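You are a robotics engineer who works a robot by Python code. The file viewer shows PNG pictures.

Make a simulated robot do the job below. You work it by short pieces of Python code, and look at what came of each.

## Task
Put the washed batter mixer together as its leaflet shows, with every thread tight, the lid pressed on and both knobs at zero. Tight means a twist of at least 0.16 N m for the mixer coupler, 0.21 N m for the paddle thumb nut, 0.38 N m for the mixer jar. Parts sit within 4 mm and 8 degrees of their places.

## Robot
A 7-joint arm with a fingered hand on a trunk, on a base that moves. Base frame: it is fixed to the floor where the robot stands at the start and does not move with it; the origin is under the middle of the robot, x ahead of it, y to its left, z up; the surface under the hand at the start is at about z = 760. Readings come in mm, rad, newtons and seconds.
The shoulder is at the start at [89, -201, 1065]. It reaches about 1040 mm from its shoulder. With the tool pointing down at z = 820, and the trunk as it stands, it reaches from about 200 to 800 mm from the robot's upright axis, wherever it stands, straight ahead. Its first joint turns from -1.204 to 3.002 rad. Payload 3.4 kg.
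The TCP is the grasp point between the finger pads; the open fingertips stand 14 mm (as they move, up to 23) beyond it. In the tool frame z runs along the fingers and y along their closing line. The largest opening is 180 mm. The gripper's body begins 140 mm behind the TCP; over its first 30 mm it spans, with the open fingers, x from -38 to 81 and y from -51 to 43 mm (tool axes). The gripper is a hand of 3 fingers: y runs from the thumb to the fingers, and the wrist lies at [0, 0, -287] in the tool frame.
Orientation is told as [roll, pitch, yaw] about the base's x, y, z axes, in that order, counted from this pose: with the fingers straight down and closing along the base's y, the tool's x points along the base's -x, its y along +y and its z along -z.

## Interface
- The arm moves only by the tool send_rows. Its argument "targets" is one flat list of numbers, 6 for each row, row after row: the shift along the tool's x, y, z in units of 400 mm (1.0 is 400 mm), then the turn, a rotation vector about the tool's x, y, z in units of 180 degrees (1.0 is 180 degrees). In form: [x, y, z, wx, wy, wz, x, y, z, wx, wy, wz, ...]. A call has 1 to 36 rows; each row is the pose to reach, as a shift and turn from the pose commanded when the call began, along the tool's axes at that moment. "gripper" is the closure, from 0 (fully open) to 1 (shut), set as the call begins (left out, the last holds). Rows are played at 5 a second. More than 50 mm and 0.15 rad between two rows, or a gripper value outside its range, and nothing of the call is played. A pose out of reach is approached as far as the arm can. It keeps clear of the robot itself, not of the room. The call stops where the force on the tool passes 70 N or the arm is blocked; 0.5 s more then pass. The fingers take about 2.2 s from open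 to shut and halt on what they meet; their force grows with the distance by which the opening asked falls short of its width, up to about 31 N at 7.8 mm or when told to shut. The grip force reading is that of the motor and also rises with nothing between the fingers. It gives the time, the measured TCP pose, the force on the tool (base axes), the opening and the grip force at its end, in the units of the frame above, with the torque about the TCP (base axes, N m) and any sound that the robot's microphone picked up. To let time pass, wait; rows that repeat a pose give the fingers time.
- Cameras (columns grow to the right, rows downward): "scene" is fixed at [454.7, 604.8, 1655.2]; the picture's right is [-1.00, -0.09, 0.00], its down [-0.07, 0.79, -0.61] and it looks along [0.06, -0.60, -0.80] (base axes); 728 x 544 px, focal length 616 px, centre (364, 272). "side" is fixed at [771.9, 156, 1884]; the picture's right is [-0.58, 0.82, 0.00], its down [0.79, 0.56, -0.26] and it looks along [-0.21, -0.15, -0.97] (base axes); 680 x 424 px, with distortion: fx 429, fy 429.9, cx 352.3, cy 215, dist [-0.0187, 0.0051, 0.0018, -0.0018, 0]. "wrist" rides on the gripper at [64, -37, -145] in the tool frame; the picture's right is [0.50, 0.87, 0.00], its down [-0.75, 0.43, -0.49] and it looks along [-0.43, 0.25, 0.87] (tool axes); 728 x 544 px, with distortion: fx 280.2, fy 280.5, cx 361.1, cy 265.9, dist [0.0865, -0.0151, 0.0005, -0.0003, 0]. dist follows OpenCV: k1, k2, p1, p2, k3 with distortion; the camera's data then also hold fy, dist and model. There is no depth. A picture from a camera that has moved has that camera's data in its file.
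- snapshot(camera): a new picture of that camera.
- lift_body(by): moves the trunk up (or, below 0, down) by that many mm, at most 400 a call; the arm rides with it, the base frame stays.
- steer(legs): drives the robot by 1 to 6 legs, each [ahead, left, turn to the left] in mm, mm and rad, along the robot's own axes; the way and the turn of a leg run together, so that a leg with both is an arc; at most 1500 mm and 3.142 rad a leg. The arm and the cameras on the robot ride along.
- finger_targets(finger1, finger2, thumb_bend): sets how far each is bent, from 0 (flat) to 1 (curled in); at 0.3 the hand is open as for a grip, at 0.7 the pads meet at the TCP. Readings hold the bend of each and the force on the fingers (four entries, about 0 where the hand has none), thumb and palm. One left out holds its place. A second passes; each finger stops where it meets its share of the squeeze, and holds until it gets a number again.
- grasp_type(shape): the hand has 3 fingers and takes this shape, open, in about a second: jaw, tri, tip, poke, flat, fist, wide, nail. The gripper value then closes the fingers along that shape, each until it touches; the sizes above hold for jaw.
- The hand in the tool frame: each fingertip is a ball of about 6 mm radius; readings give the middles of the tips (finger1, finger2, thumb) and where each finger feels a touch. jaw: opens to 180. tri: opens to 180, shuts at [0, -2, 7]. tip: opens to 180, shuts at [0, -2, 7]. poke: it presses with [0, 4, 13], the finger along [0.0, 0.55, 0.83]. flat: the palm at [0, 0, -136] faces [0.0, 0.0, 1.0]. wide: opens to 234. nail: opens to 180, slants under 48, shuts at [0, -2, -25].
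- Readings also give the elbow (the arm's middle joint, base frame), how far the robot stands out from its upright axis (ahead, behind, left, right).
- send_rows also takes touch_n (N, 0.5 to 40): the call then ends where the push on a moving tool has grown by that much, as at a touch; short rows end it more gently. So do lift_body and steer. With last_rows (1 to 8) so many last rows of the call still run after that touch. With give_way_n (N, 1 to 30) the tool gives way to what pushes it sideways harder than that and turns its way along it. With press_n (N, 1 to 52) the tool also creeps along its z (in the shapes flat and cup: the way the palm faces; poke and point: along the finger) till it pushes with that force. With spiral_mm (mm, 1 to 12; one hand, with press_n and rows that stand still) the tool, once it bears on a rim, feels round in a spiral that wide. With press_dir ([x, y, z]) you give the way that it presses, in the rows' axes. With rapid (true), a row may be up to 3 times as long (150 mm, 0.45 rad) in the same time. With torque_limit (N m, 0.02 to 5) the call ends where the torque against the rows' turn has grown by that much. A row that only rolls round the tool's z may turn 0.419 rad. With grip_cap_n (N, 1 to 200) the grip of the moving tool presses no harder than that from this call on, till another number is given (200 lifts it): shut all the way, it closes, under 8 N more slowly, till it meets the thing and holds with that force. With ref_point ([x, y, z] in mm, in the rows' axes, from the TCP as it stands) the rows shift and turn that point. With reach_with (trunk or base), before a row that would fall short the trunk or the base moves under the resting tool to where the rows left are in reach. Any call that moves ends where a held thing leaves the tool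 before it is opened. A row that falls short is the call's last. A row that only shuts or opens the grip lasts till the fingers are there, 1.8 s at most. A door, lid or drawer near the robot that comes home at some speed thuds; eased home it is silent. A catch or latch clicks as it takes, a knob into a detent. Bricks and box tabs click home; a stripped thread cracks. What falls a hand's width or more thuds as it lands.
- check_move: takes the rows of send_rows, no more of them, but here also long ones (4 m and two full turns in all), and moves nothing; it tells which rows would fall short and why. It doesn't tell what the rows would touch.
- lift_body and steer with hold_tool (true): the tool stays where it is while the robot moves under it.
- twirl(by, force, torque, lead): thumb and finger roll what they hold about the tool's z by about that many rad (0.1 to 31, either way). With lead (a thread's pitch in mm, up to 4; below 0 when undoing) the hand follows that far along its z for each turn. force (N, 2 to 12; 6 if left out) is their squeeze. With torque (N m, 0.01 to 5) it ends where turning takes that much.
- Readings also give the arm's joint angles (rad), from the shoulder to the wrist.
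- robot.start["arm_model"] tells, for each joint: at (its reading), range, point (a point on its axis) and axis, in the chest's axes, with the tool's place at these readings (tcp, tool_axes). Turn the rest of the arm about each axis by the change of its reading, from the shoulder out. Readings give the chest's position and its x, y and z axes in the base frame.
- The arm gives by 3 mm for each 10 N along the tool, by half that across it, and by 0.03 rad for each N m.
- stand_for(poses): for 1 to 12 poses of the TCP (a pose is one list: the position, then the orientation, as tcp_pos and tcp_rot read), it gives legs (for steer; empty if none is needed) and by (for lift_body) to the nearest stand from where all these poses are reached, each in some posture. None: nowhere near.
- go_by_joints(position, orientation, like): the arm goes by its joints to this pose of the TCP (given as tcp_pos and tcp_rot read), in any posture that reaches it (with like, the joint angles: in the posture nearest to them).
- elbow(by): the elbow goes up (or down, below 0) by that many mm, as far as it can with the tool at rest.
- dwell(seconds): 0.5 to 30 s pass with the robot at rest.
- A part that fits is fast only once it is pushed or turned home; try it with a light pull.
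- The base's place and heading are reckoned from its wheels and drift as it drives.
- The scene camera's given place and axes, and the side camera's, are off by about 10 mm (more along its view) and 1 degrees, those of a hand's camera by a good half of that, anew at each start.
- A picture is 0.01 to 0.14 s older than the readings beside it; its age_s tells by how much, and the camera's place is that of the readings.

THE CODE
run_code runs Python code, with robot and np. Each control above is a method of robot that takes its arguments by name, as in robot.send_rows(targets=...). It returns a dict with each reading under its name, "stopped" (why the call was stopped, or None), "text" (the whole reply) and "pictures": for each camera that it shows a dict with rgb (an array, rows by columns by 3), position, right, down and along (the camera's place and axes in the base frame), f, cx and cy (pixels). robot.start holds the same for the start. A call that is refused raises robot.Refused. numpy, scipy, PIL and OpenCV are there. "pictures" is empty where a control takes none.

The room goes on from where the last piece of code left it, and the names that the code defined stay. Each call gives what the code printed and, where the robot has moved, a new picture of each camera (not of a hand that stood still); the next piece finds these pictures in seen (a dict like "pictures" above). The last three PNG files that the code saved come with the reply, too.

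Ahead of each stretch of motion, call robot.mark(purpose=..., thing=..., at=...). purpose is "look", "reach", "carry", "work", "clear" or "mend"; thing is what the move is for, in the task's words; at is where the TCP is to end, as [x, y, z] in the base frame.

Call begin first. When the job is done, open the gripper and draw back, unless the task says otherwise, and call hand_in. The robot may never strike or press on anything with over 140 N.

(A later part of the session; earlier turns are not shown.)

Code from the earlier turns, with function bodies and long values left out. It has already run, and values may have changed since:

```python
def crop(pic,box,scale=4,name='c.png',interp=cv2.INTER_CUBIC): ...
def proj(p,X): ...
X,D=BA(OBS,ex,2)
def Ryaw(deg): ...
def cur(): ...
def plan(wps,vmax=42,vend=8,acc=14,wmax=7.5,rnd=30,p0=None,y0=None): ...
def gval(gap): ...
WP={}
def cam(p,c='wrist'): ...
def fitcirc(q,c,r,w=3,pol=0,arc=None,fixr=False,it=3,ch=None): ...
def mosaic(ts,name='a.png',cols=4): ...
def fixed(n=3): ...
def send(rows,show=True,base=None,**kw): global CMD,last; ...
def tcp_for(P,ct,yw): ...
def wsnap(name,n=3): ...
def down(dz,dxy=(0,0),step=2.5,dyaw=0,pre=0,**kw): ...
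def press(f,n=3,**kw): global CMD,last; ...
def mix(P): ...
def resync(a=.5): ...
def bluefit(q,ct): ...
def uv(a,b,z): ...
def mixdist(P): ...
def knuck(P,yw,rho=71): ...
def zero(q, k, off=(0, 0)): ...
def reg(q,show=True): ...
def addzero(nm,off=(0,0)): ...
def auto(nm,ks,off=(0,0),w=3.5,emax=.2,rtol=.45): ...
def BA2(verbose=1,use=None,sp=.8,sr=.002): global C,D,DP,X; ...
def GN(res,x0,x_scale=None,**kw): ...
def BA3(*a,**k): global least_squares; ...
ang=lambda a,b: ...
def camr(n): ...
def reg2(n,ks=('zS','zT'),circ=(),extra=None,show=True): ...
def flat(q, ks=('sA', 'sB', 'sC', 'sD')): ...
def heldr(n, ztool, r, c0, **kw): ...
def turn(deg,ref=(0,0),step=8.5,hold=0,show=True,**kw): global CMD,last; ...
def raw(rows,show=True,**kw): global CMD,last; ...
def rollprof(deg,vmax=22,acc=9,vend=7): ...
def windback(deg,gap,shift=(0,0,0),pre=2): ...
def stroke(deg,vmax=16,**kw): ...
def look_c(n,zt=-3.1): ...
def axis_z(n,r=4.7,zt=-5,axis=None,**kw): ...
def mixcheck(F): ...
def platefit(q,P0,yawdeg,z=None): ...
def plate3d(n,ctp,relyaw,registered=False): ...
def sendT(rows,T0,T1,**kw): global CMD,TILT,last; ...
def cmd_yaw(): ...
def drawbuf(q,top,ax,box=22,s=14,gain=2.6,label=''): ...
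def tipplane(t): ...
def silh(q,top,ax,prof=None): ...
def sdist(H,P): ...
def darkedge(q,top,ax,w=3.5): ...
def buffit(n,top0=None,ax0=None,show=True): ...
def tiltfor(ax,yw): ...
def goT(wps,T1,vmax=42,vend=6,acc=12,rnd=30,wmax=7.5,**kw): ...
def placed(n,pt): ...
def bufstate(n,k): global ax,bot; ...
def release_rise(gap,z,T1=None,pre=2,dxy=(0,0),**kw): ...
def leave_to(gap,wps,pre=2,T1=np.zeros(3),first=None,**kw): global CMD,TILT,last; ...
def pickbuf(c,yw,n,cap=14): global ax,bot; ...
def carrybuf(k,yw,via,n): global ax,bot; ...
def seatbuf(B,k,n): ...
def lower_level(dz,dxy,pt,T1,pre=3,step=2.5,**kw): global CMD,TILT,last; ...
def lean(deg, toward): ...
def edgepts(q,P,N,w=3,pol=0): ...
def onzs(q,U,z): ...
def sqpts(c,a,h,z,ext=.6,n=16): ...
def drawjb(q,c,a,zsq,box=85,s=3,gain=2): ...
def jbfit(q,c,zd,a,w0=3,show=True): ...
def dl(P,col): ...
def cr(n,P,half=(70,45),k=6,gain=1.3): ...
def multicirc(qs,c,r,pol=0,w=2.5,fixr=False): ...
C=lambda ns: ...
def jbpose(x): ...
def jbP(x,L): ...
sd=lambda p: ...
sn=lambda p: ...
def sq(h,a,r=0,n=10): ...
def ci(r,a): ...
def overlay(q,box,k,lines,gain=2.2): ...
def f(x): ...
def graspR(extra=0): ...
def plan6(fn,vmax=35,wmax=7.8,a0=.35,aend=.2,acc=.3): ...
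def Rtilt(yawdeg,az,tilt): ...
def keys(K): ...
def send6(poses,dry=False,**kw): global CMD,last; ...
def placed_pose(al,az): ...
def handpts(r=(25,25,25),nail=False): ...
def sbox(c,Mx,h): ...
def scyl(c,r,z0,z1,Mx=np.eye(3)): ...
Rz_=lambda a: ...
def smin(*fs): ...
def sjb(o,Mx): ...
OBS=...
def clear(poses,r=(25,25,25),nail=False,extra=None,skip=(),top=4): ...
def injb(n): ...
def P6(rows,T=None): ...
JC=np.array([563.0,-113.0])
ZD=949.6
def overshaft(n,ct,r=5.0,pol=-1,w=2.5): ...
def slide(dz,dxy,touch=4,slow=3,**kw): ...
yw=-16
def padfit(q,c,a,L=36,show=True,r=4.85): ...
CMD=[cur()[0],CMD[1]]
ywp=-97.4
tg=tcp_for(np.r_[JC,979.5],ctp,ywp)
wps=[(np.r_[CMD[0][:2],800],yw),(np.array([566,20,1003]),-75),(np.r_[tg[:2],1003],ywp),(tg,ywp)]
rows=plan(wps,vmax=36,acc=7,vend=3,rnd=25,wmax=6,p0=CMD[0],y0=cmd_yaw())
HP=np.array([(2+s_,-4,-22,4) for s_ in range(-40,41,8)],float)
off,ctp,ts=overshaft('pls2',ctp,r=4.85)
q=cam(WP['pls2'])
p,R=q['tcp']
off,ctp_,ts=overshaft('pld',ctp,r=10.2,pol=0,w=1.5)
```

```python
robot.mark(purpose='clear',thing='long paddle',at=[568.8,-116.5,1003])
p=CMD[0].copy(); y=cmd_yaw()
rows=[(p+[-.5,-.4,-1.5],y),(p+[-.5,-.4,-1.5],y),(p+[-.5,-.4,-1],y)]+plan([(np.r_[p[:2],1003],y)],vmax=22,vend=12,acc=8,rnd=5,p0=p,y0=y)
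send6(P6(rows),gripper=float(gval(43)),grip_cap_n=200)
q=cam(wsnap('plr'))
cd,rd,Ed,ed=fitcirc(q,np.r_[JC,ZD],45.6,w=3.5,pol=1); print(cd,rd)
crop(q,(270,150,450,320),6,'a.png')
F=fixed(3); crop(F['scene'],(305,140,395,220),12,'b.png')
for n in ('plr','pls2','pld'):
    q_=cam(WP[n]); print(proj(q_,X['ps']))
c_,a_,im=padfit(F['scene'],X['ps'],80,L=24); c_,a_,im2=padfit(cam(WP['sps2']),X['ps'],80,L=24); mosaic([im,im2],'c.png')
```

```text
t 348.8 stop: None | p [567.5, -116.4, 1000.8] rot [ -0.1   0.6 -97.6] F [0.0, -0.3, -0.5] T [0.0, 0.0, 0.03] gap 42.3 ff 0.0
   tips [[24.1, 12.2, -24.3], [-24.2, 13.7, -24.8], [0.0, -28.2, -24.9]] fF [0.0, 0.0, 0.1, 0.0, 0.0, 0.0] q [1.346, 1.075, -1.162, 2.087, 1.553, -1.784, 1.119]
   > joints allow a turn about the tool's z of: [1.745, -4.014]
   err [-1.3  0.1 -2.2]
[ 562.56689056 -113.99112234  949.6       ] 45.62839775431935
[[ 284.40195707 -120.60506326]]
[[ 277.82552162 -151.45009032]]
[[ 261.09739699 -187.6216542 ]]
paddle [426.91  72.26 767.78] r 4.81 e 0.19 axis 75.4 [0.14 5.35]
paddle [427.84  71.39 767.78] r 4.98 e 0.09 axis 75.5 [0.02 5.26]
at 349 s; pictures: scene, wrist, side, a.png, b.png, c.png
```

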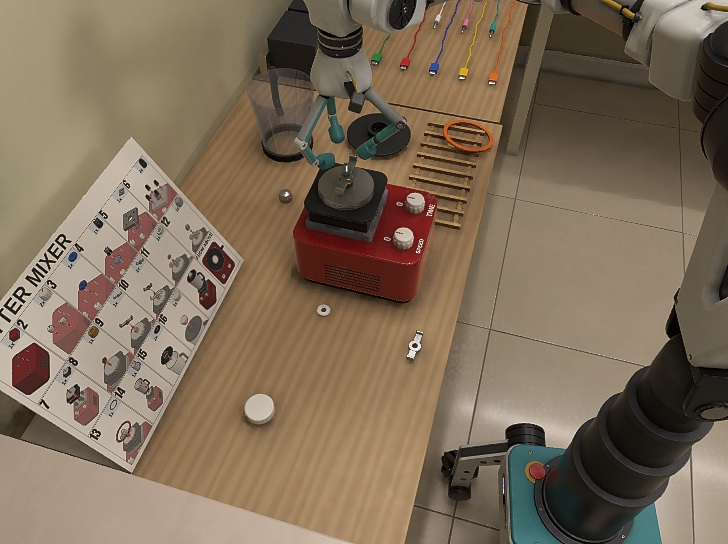

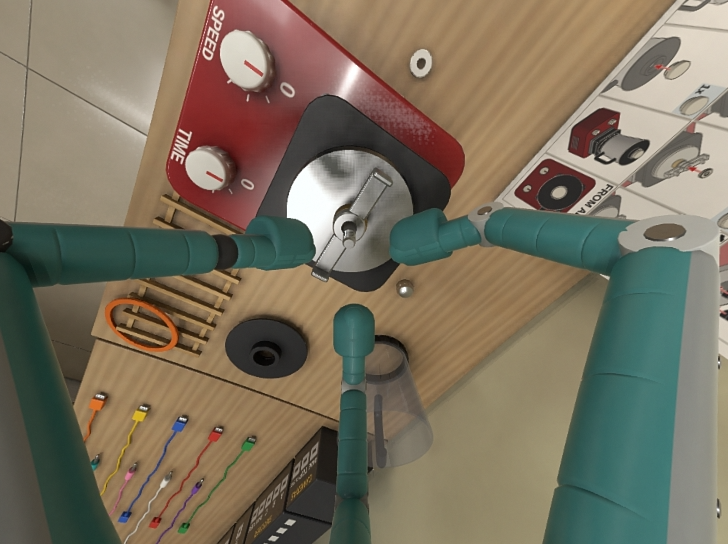

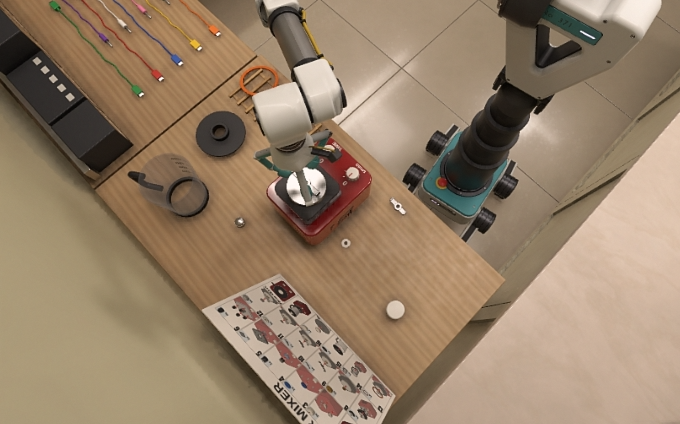

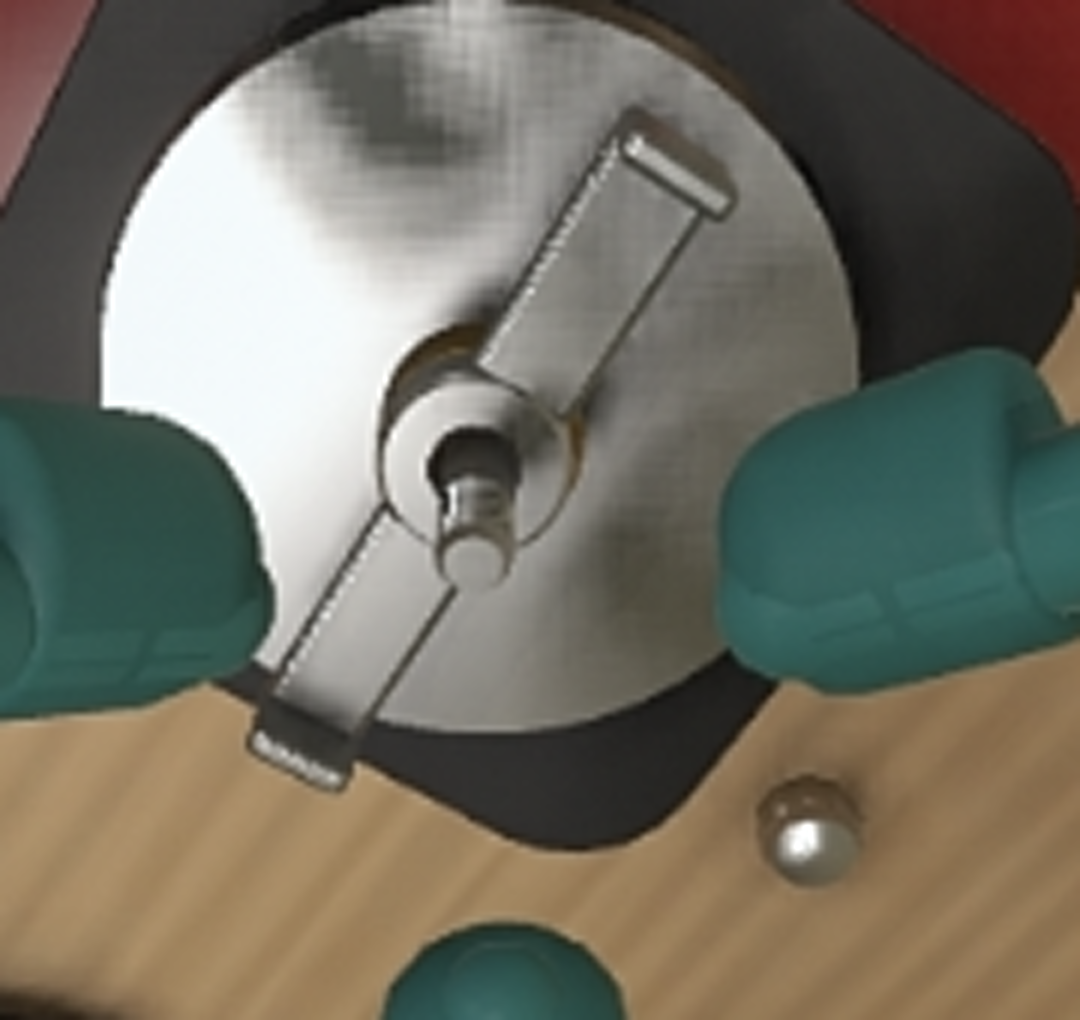

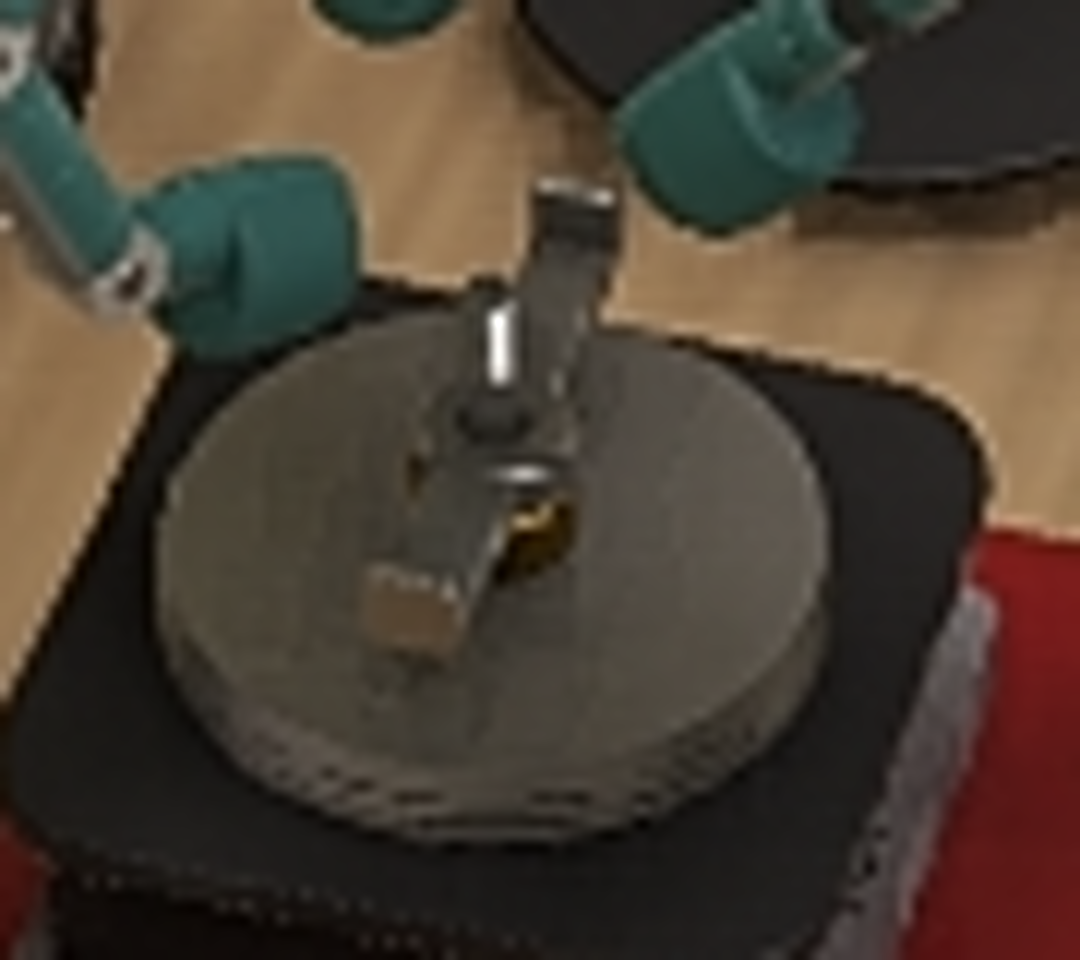

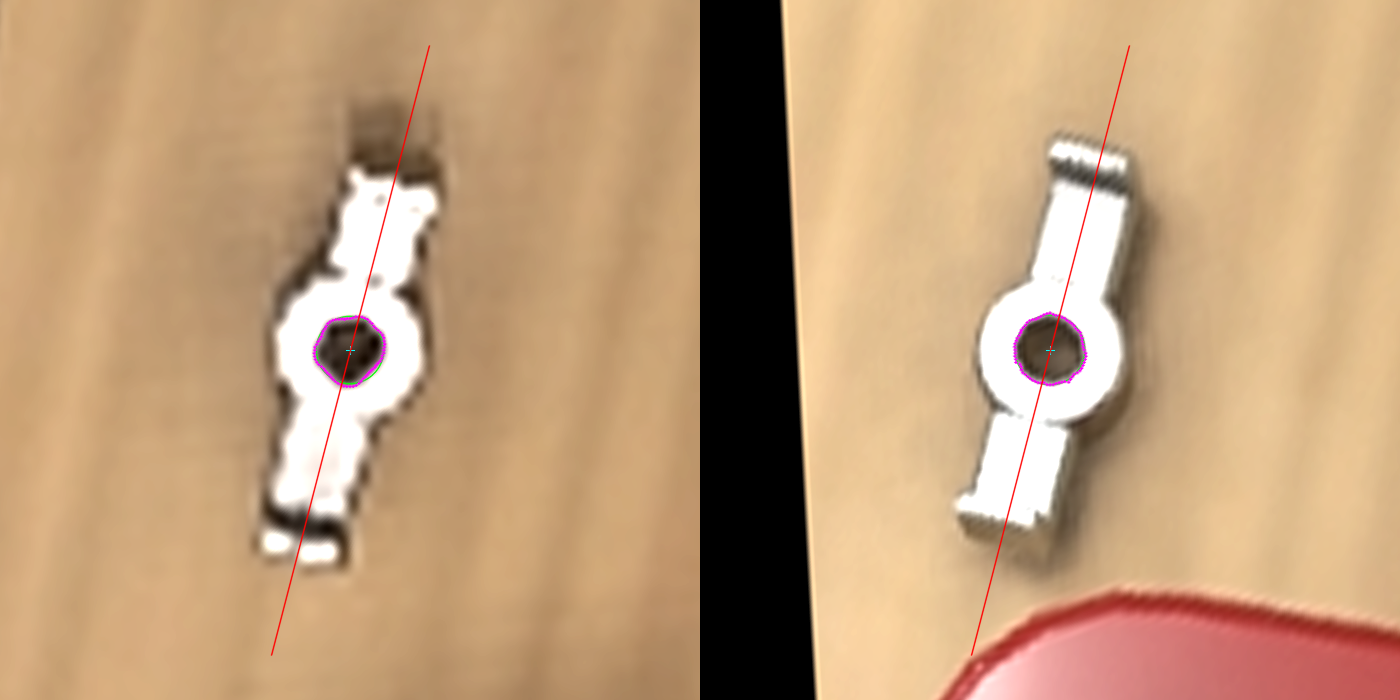

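```python
q=cam(WP['plr'])
def stackz(q,r,z0,pol=0,w=1.5,arc=None):
    cd,rd,Ed,ed=fitcirc(q,np.r_[JC,ZD],45.6,w=3.5,pol=1); o_=q['position']; cd=o_+(cd-o_)*45.6/rd
    c,rr,E,e=fitcirc(q,np.r_[cd[:2],cd[2]+z0],r,w=w,pol=pol,arc=arc); d=c-o_; t=((cd[:2]-o_[:2])@d[:2])/(d[:2]@d[:2]); P=o_+t*d
    return P,P[2]-cd[2],rr*t,e
print(stackz(q,10.3,18.3))
c,a,im=padfit(q,np.r_[JC,968],-100)
OBS['stack']=smin(scyl(JC,12,949,969),sbox(np.r_[JC,972],Rz_(80),np.array([41,6,8])))
X['ps']=np.array([427.4,71.8,767.7]); OBS['ps']=sbox(np.r_[X['ps'][:2],768],Rz_(75.5),np.array([28,6,8.5]))
yw=-44.5; hs_=np.array([-3.9,2.25])
tg=tcp_for(np.r_[X['ps'][:2],762],hs_,yw)
robot.mark(purpose='reach',thing='short paddle',at=[float(tg[0]),float(tg[1]),742])
wps=[(np.array([535,10,1001]),-80),(np.array([445,90,900]),-50),(np.r_[tg[:2]+[0,4],840],yw),(np.r_[tg[:2],800],yw),(tg,yw)]
rows=plan(wps,vmax=38,acc=10,vend=4,rnd=35,wmax=6.5,p0=CMD[0],y0=cmd_yaw())
clear(P6(rows)+[(tg-[0,0,21],Ryaw(yw))],(28,28,28),nail=True,top=6)
send6(P6(rows),dry=True)
```

```text
(array([ 562.63874038, -113.92187887,  969.53691887]), 19.814673405350618, 10.581097880333436, 0.19519844625243898)
paddle [ 562.38 -114.74  968.  ] r 5.31 e 0.1 axis -99.4 [-0.47  5.57]
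clearance [('table', (-1.3, 15, 0)), ('ps', (5.0, 15, 0)), ('jb', (23.7, 1, 20)), ('mixer', (33.2, 15, 62)), ('stack', (39.6, 2, 20)), ('wash', (84.6, 15, 34))]
15 every row is in reach
fingertips at the last pose, as now bent (base frame): [[414.0, 101.0, 788.0], [449.0, 68.0, 788.0], [402.0, 55.0, 788.0]]
at 349 s; pictures: scene, wrist, side
```

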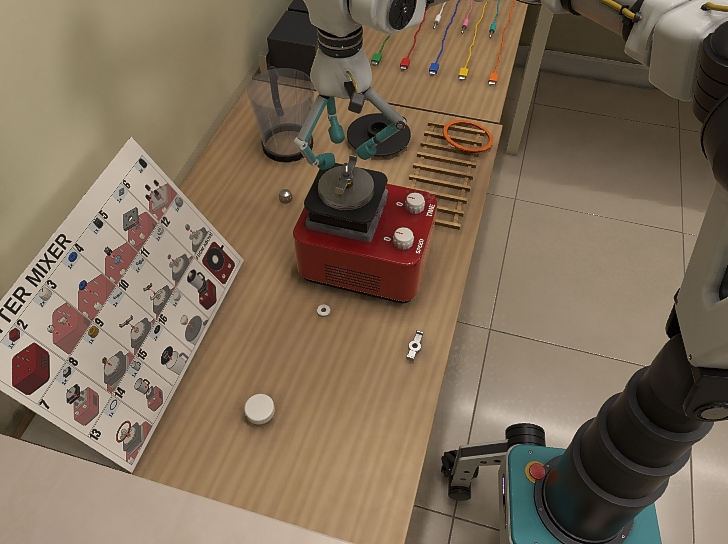

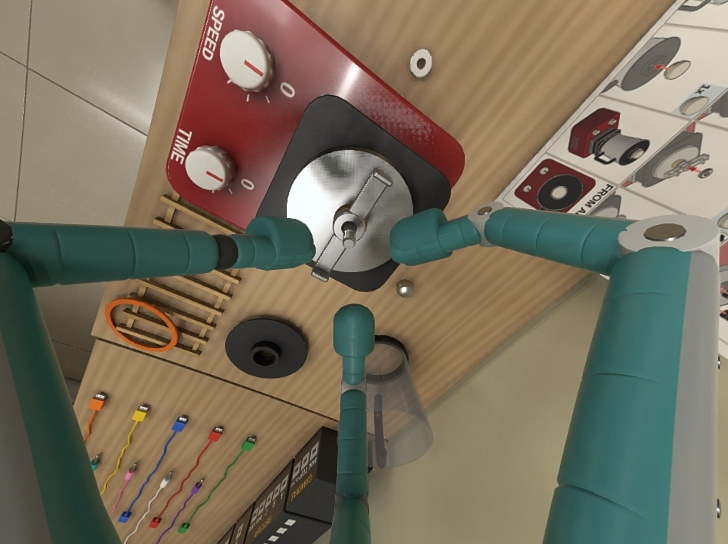

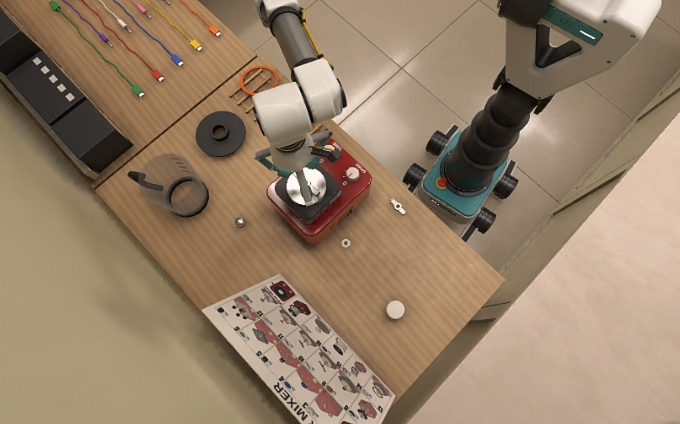

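```python
send6(P6(rows),gripper=float(gval(43)))
q=cam(wsnap('psh'))
c,a,im=padfit(q,X['ps'],75.5,L=23); mosaic([im],'a.png')
p,R=q['tcp']; print(R.T@(c-p))
```

```text
t 352.3 stop: None | p [423.2, 72.9, 761.7] rot [  0.2   0.6 -44.6] F [-0.2, 0.3, -0.4] T [0.01, -0.02, -0.01] gap 42.3 ff 0.1
   tips [[24.1, 12.2, -24.3], [-24.2, 13.7, -24.8], [0.0, -28.2, -24.9]] fF [0.1, 0.0, 0.1, 0.0, 0.1, 0.0] q [0.97, 0.799, -1.587, 2.323, 0.932, -1.527, 0.749]
   > joints allow a turn about the tool's z of: [2.618, -4.014]
   err [ 0.2 -0.  -0.3]
paddle [425.83  72.43 767.7 ] r 4.85 e 0.19 axis 77.5 [0.02 5.27]
[-4.34052046  1.80135864 -5.13238872]
at 352 s; pictures: scene, wrist, side, a.png
```

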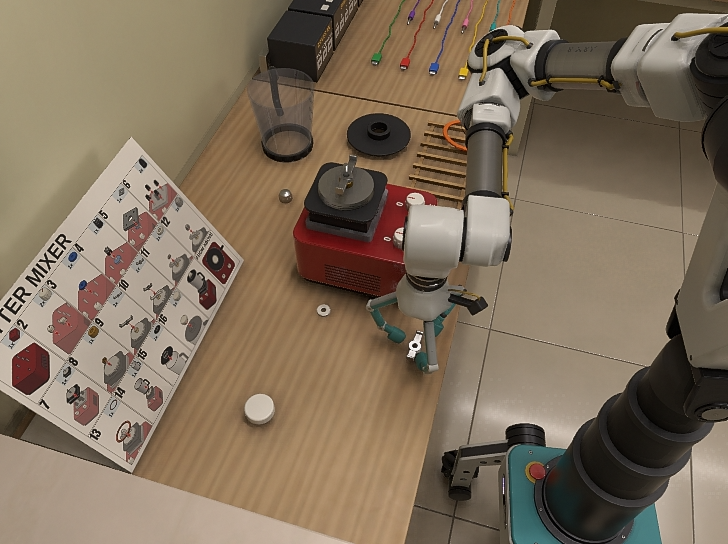

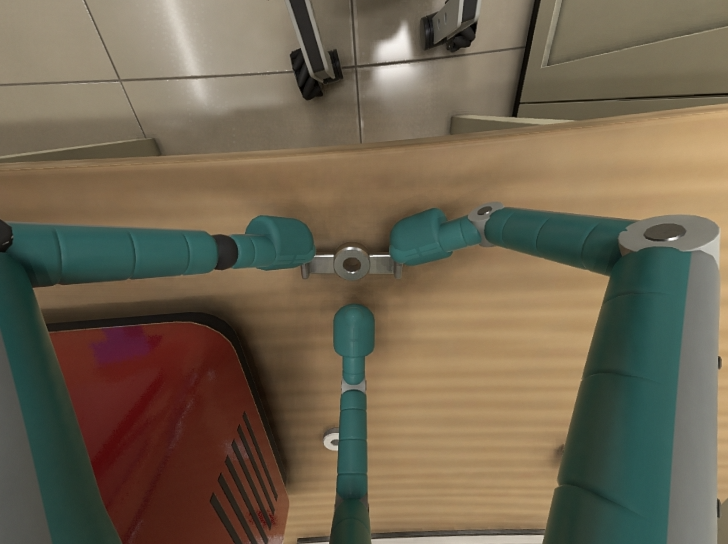

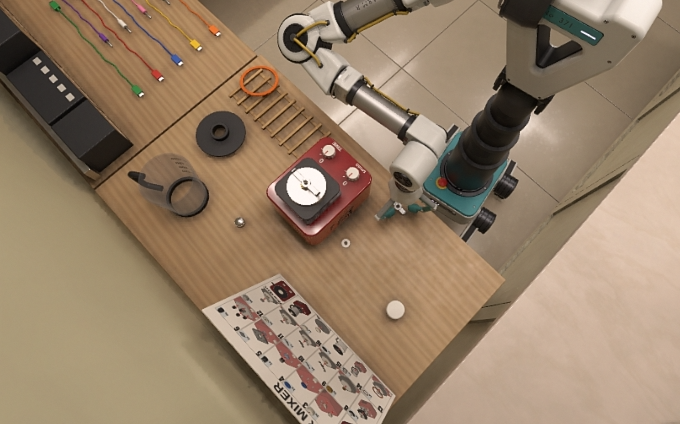

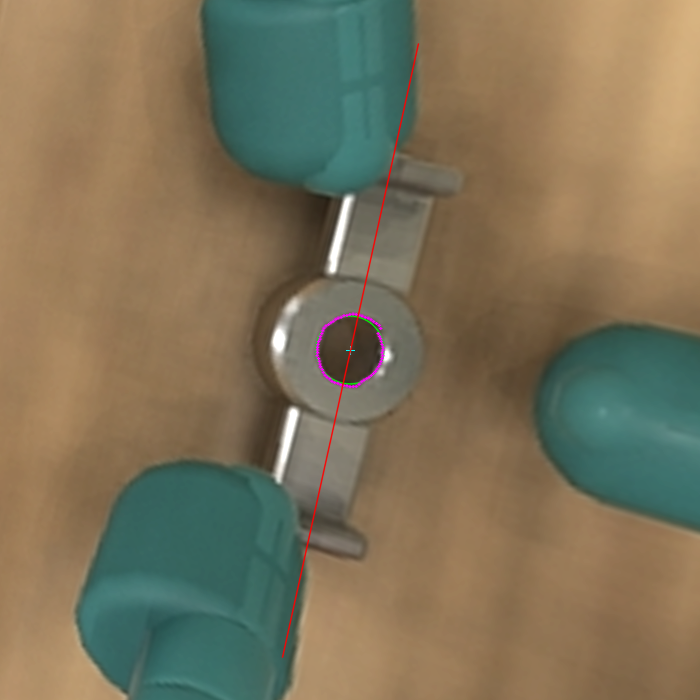

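```python
dxy=(tcp_for(c,hs_,yw)-p)[:2]*0.7; print(dxy)
r=down(p[2]-742+3,dxy=dxy,step=3.5,pre=3,touch_n=2.5)
if cur()[0][2]<744.5:
    press(6,n=3)
    press(6,n=8,gripper=1.0,grip_cap_n=5)
    q=cam(wsnap('psg')); p,R=q['tcp']
    c,a,im=padfit(q,c,a,L=23); ctp=R.T@(c-p); print(ctp); mosaic([im],'a.png')
```

```text
[ 0.02130015 -0.4739922 ]
t 354.4 stop: stopped in row 7: the force on the tool changed by as much as was asked; the commanded pose now lies on the row's line, as far along as the tool got | p [421.8, 73.4, 742.2] rot [  0.2   0.5 -44.6] F [0.1, 0.7, 0.6] T [-0.03, 0.02, 0.02] gap 42.6 ff 0.0
   tips [[24.1, 12.2, -24.3], [-24.2, 13.7, -24.8], [0.0, -28.2, -24.9]] fF [0.0, 0.1, 0.1, 0.0, 1.0, 0.0] q [0.939, 0.789, -1.606, 2.286, 0.89, -1.501, 0.738]
   > touch: [-, -, [-3.2, -26.7, -16.9]]
   > joints allow a turn about the tool's z of: [2.793, -4.189]
   > stopped in row 7: the force on the tool changed by as much as was asked; the commanded pose now lies on the row's line, as far along as the tool got
   err [-1.3  0.9  3.8]
t 355.2 stop: None | p [421.7, 73.3, 741.8] rot [  0.1   0.5 -44.6] F [-0.5, 0.1, 4.6] T [-0.08, 0.12, -0.02] gap 42.8 ff 0.2
   tips [[24.1, 12.2, -24.3], [-24.2, 13.7, -24.8], [0.3, -27.4, -24.3]] fF [0.0, 0.1, 0.1, 0.0, 5.6, 0.1] q [0.939, 0.787, -1.606, 2.285, 0.89, -1.503, 0.738]
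   > mean force: [0.2, -0.5, 2.96]
   > touch: [-, -, [-1.7, -27.4, -18.0]]
   > joints allow a turn about the tool's z of: [2.793, -4.189]
t 357.6 stop: None | p [422.5, 74.5, 740.6] rot [  0.3   0.3 -44.6] F [-2.2, -0.7, 7.0] T [-0.04, -0.04, 0.03] gap 20.9 ff 4.9
   tips [[11.5, 6.2, -26.3], [-16.2, 9.7, -25.6], [-0.2, -13.7, -27.8]] fF [2.2, 7.0, 0.0, 0.0, 7.9, 0.0] q [0.935, 0.787, -1.606, 2.283, 0.883, -1.497, 0.737]
   > mean force: [-0.99, -1.02, 5.06]
   > touch: [[7.9, 7.7, -25.8], [-13.7, 6.8, -23.9], [-2.4, -12.3, -23.1]]
   > joints allow a turn about the tool's z of: [2.793, -4.189]
paddle [424.11  71.87 767.7 ] r 4.82 e 0.11 axis 74.1 [-0.5   5.33]
[ -3.52510749   1.29779057 -27.68317567]
at 358 s; pictures: scene, wrist, side, a.png
```

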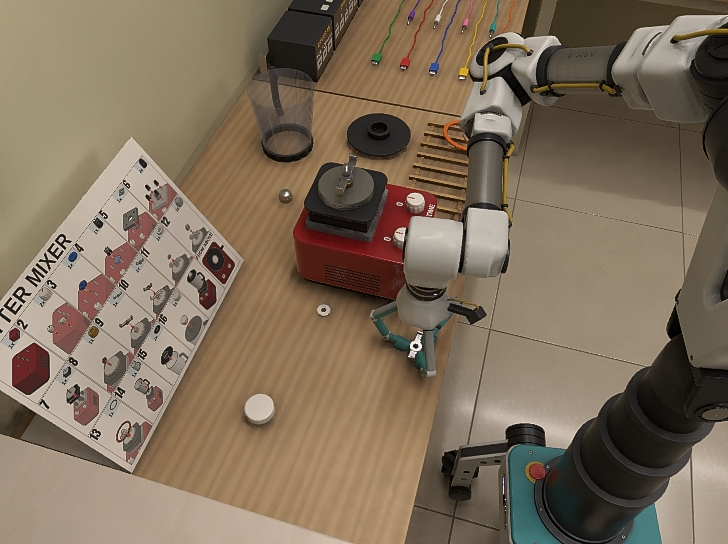

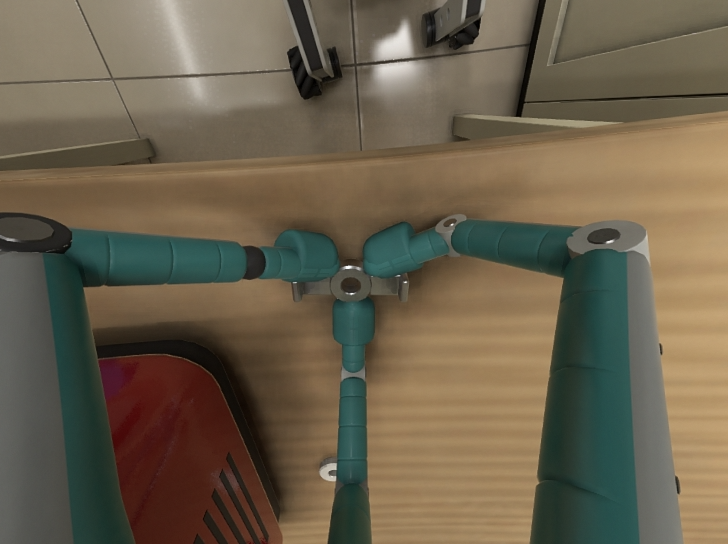

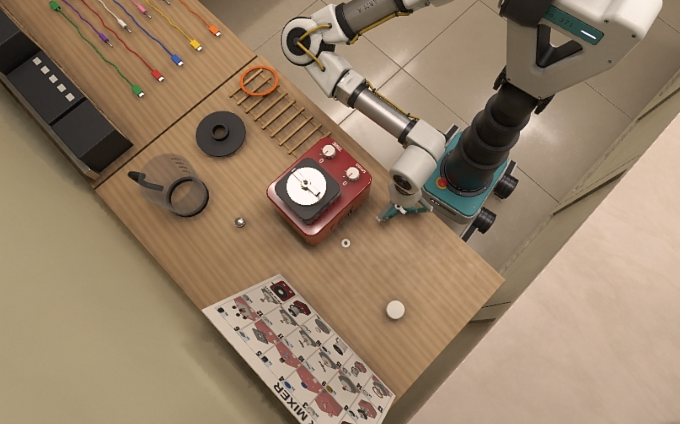

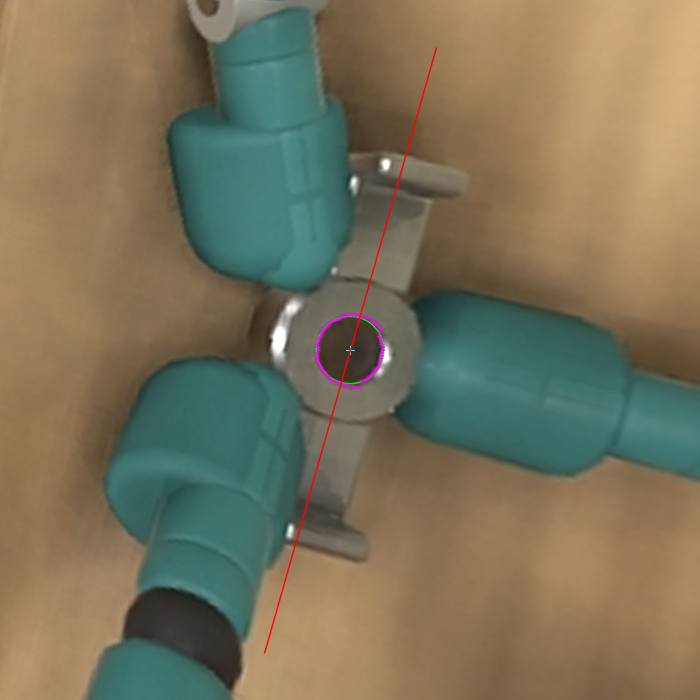

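```python
robot.mark(purpose='carry',thing='short paddle',at=[559,-112,950])
p=CMD[0].copy(); y=cmd_yaw()
send([(p+[0,0,z_],y) for z_ in (2,5,10,17,25)])
CMD=[cur()[0],CMD[1]]
q=cam(wsnap('psl')); p,R=q['tcp']
c,a,im=padfit(q,p+R@ctp,a,L=23); ctp2=R.T@(c-p); print(ctp2); mosaic([im],'a.png')
F=fixed(2); crop(F['scene'],(370,290,460,380),10,'b.png')
```

```text
t 359.2 stop: None | p [423.0, 74.9, 763.7] rot [ -0.1   0.2 -44.6] F [-0.1, -0.1, -0.1] T [-0.03, 0.02, 0.02] gap 20.0 ff 5.3
   tips [[11.2, 7.5, -26.3], [-17.7, 9.2, -24.5], [0.6, -14.5, -26.0]] fF [1.4, 5.2, 0.1, 0.0, 4.0, 0.0] q [0.963, 0.792, -1.581, 2.327, 0.929, -1.546, 0.756]
   > touch: [[6.5, 8.8, -24.9], [-14.0, 6.9, -25.5], [-2.7, -12.5, -25.8]]
   > joints allow a turn about the tool's z of: [2.618, -4.189]
   err [ 0.5  0.4 -1.9]
paddle [424.06  72.12 791.52] r 5.05 e 0.1 axis 72.8 [-0.33  4.95]
[ -3.9715299    0.92249421 -27.68372059]
at 359 s; pictures: scene, wrist, side, a.png, b.png
```

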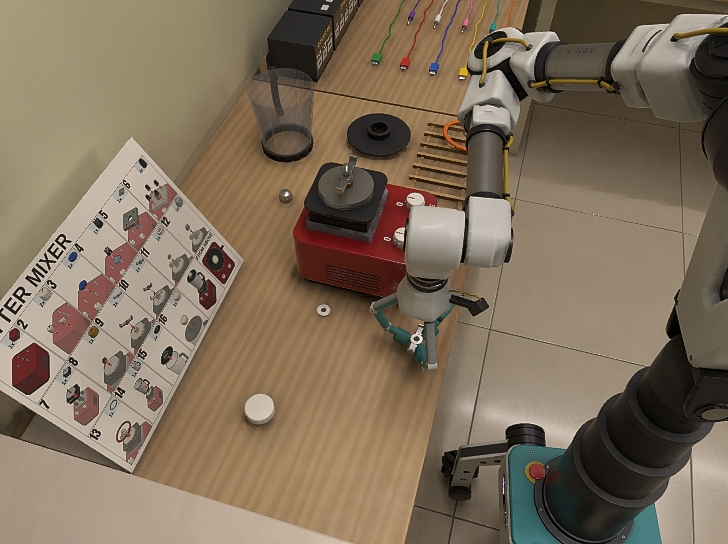

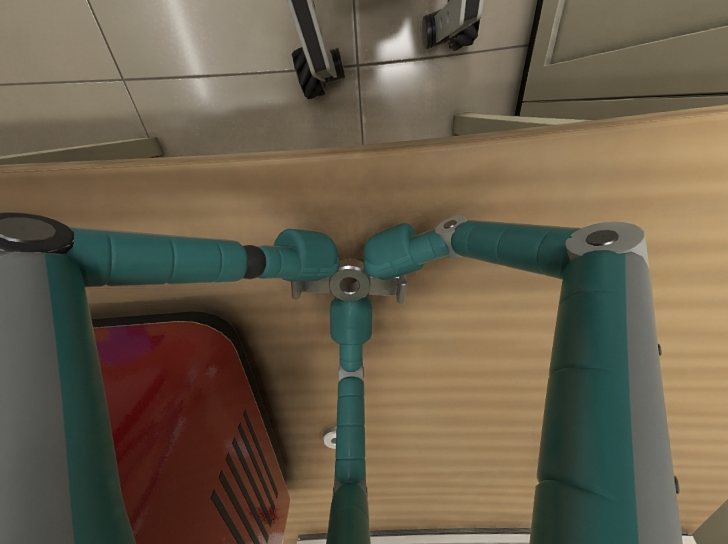

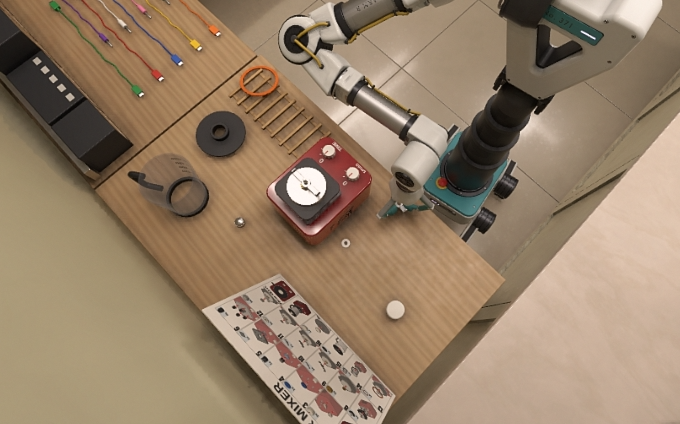

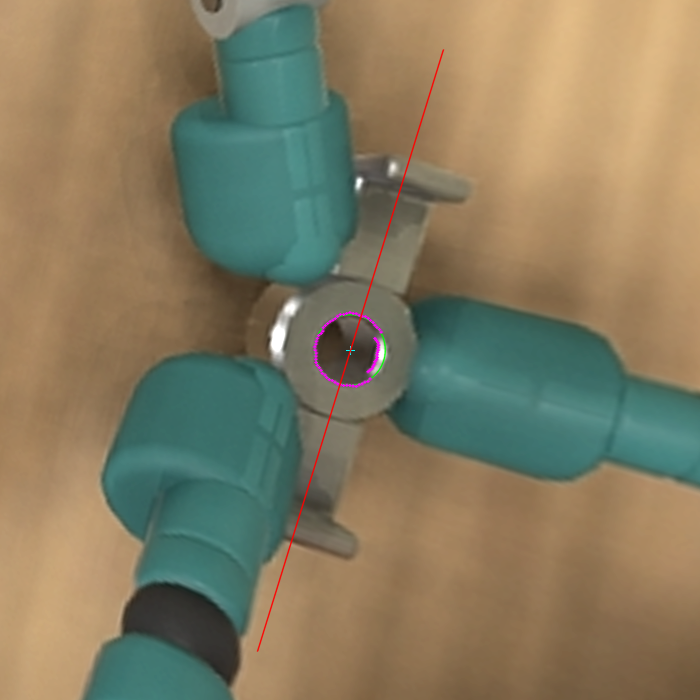

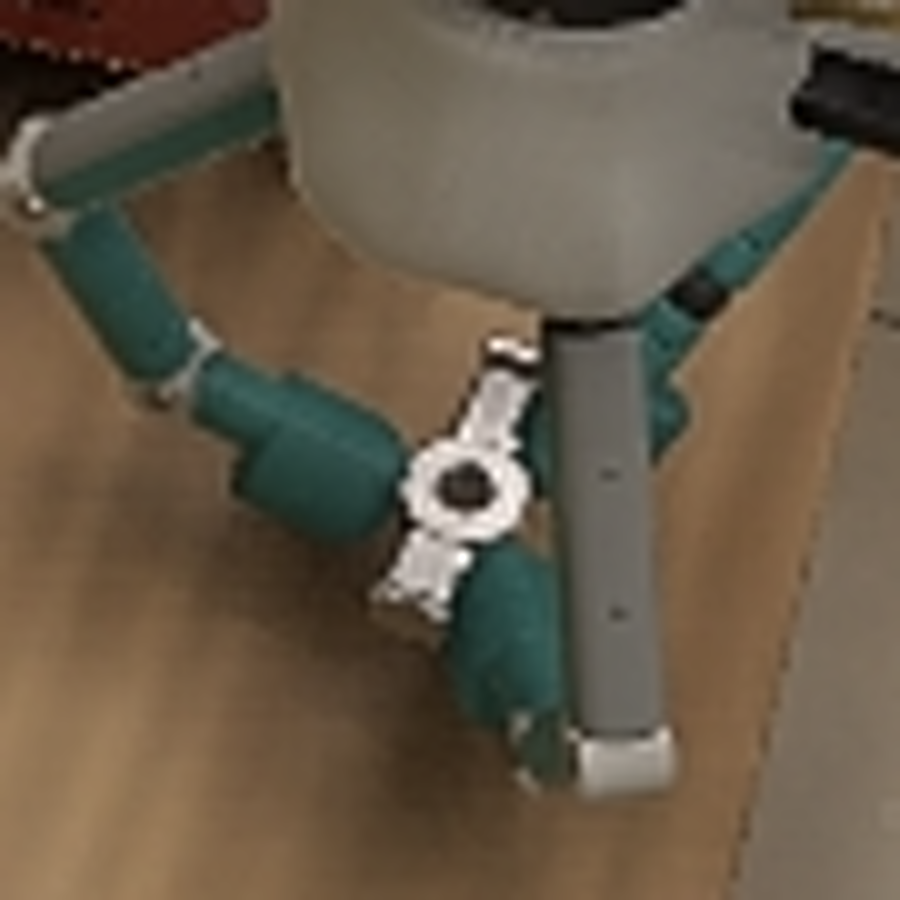

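```python
OBS.pop('ps',None)
ctp=np.array([-4.3,1.1,-27.0]); ywp=-37.8; tg=tcp_for(np.r_[JC,979.5],ctp,ywp)
wps=[(np.r_[CMD[0][:2]+[0,3],850],yw),(np.array([490,55,1003]),-41),(np.r_[tg[:2],1003],ywp),(tg,ywp)]
rows=plan(wps,vmax=32,acc=7,vend=3,rnd=25,wmax=6,p0=CMD[0],y0=cmd_yaw())
HP=np.array([(-4+s_*.5,1+s_*.866,-22,4) for s_ in range(-27,28,6)],float)
clear(P6(rows)[1:-2],(15,19,15),nail=True,extra=HP)
send6(P6(rows))
off,ctp,ts=overshaft('pss',ctp,r=4.85); mosaic(ts,'a.png')
```

```text
clearance [('jb', (12.7, 15, 69)), ('stack', (29.6, 15, 40)), ('table', (41.1, 0, 0)), ('mixer', (49.8, 3, 65))]
t 363.4 stop: None | p [559.5, -111.0, 980.2] rot [ -0.1   0.  -37.9] F [0.3, 0.8, -0.6] T [0.04, -0.01, -0.01] gap 20.0 ff 5.4
   tips [[11.0, 7.3, -24.8], [-17.7, 9.2, -24.5], [-0.1, -13.9, -25.8]] fF [1.7, 4.9, 0.0, 0.0, 3.4, 0.1] q [1.367, 1.094, -1.262, 2.124, 1.529, -1.717, 0.105]
   > touch: [[7.8, 8.6, -25.4], [-13.8, 7.6, -24.9], [-3.0, -12.1, -26.3]]
   > joints allow a turn about the tool's z of: [2.793, -2.967]
   err [0.6 0.2 0.7]
held [ -3.82   1.22 -27.  ] r 4.74 e 0.1 66 | disc [ 565.74 -114.22  949.03] e 0.04 37 | off [-2.67  1.47] top over disc 58.3
at 363 s; pictures: scene, wrist, side, a.png
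```

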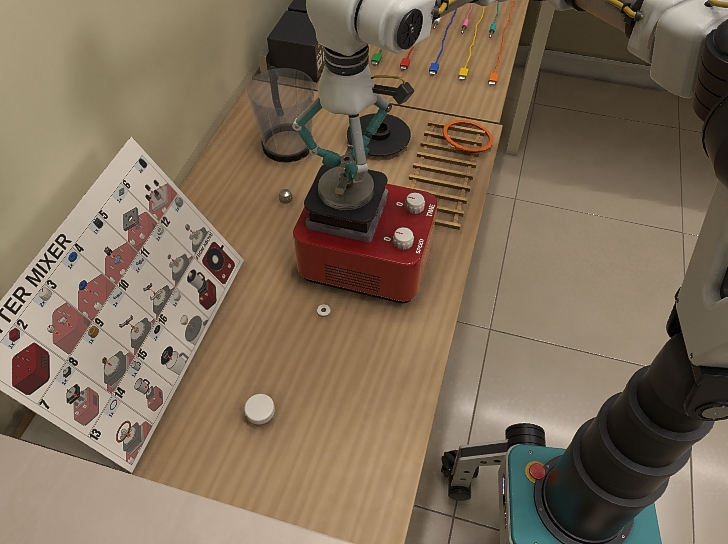

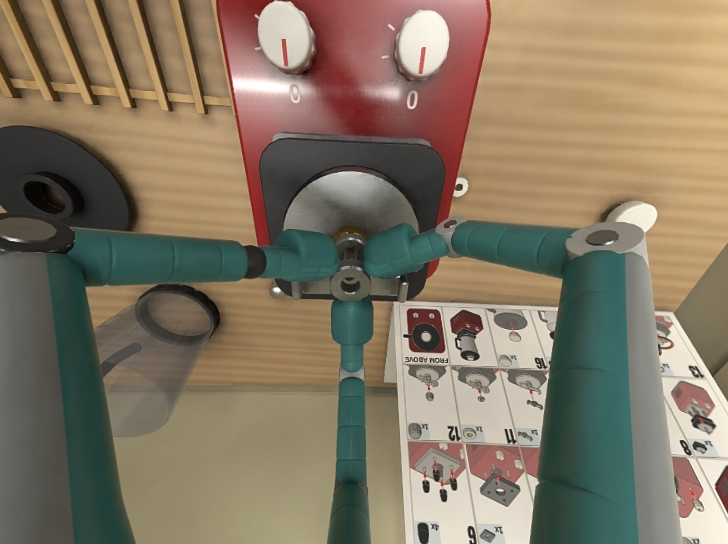

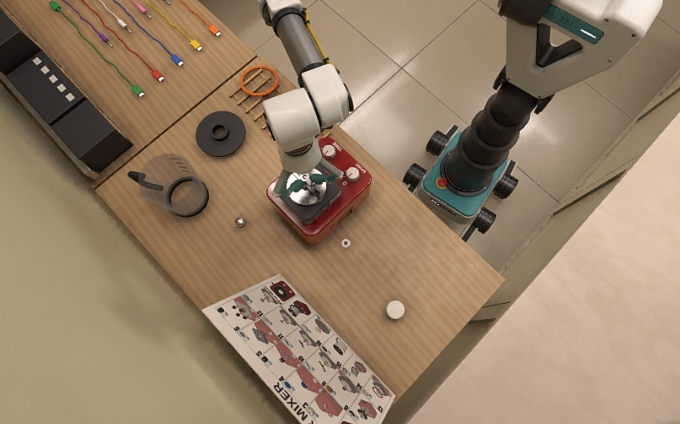

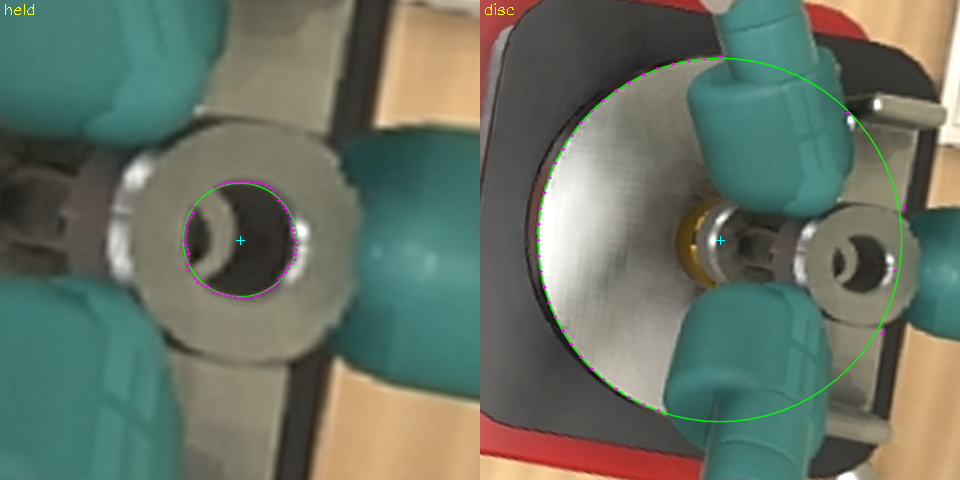

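```python
down(3.0,dxy=-off[:2]*.9,step=1.5,pre=2)
off,ctp,ts=overshaft('pss2',ctp,r=4.85); mosaic(ts,'a.png')
q=cam(WP['pss2']); p,R=q['tcp']; c,a,im=padfit(q,p+R@ctp,80,L=23)
```

```text
t 364.2 stop: None | p [561.5, -112.6, 977.8] rot [ -0.1   0.  -37.9] F [-0.1, 0.3, -0.8] T [-0.02, 0.01, -0.02] gap 20.0 ff 5.5
   tips [[11.0, 7.3, -24.8], [-17.7, 9.2, -24.5], [-0.1, -13.9, -25.8]] fF [1.6, 4.8, 0.1, 0.0, 3.5, 0.0] q [1.363, 1.091, -1.265, 2.114, 1.522, -1.714, 0.098]
   > touch: [[6.9, 9.7, -24.7], [-14.2, 7.1, -25.0], [-2.9, -11.6, -25.5]]
   > joints allow a turn about the tool's z of: [2.793, -2.967]
   err [ 0.2 -0.   1.3]
held [ -3.81   1.2  -27.  ] r 4.76 e 0.1 61 | disc [ 563.76 -113.4   948.83] e 0.06 38 | off [0.14 0.05] top over disc 55.6
paddle [ 563.9  -113.35 1004.44] r 4.76 e 0.1 axis 80.5 [-0.96  5.39]
at 364 s; pictures: scene, wrist, side, a.png
```

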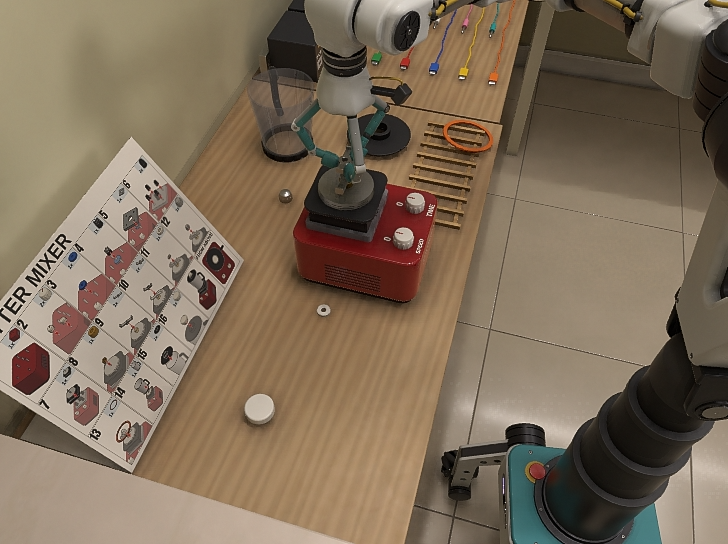

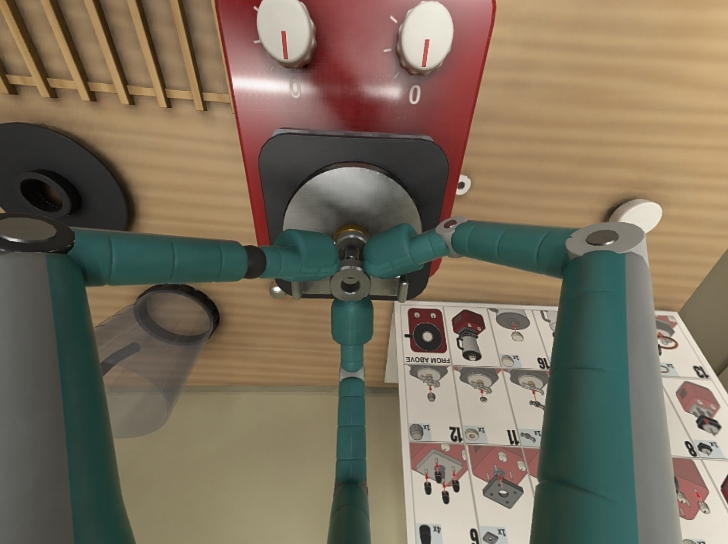

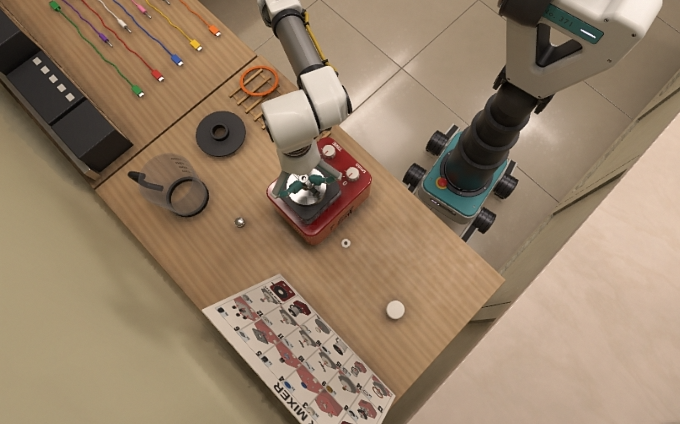

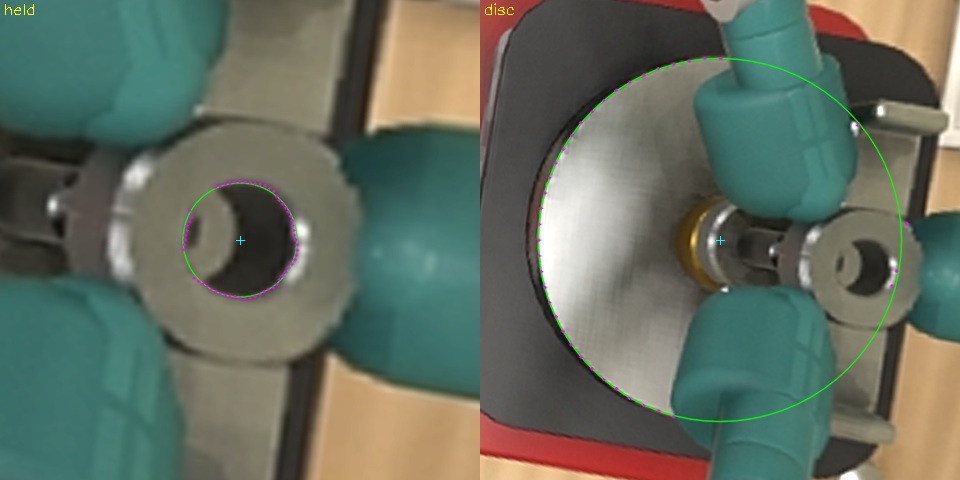

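```python
r=slide(30.5,(-0.2,0.0),touch=2.5)
off,ctp_,ts=overshaft('psd',ctp,r=10.2,pol=0,w=1.5); mosaic(ts,'a.png')
```

```text
t 366.7 stop: stopped in row 9: the force on the tool changed by as much as was asked; the commanded pose now lies on the row's line, as far along as the tool got | p [561.6, -112.6, 952.9] rot [ -0.1  -0.1 -37.9] F [0.4, 0.1, 0.5] T [0.01, -0.02, -0.03] gap 20.1 ff 5.2
   tips [[10.4, 7.2, -25.6], [-17.7, 9.2, -24.5], [-0.1, -13.9, -25.8]] fF [2.0, 5.7, 0.1, 0.0, 3.7, 0.0] q [1.318, 1.093, -1.281, 2.114, 1.473, -1.674, 0.093]
   > touch: [[7.3, 9.0, -25.7], [-14.6, 6.8, -24.4], [-3.0, -11.2, -26.0]]
   > joints allow a turn about the tool's z of: [2.967, -2.967]
   > stopped in row 9: the force on the tool changed by as much as was asked; the commanded pose now lies on the row's line, as far along as the tool got
   err [ 0.5 -0.   6.9]
held [ -4.03   1.11 -27.  ] r 10.81 e 0.25 64 | disc [ 564.42 -114.04  950.16] e 0.09 49 | off [-0.1   0.01] top over disc 30.2
at 367 s; pictures: scene, wrist, side, a.png
```

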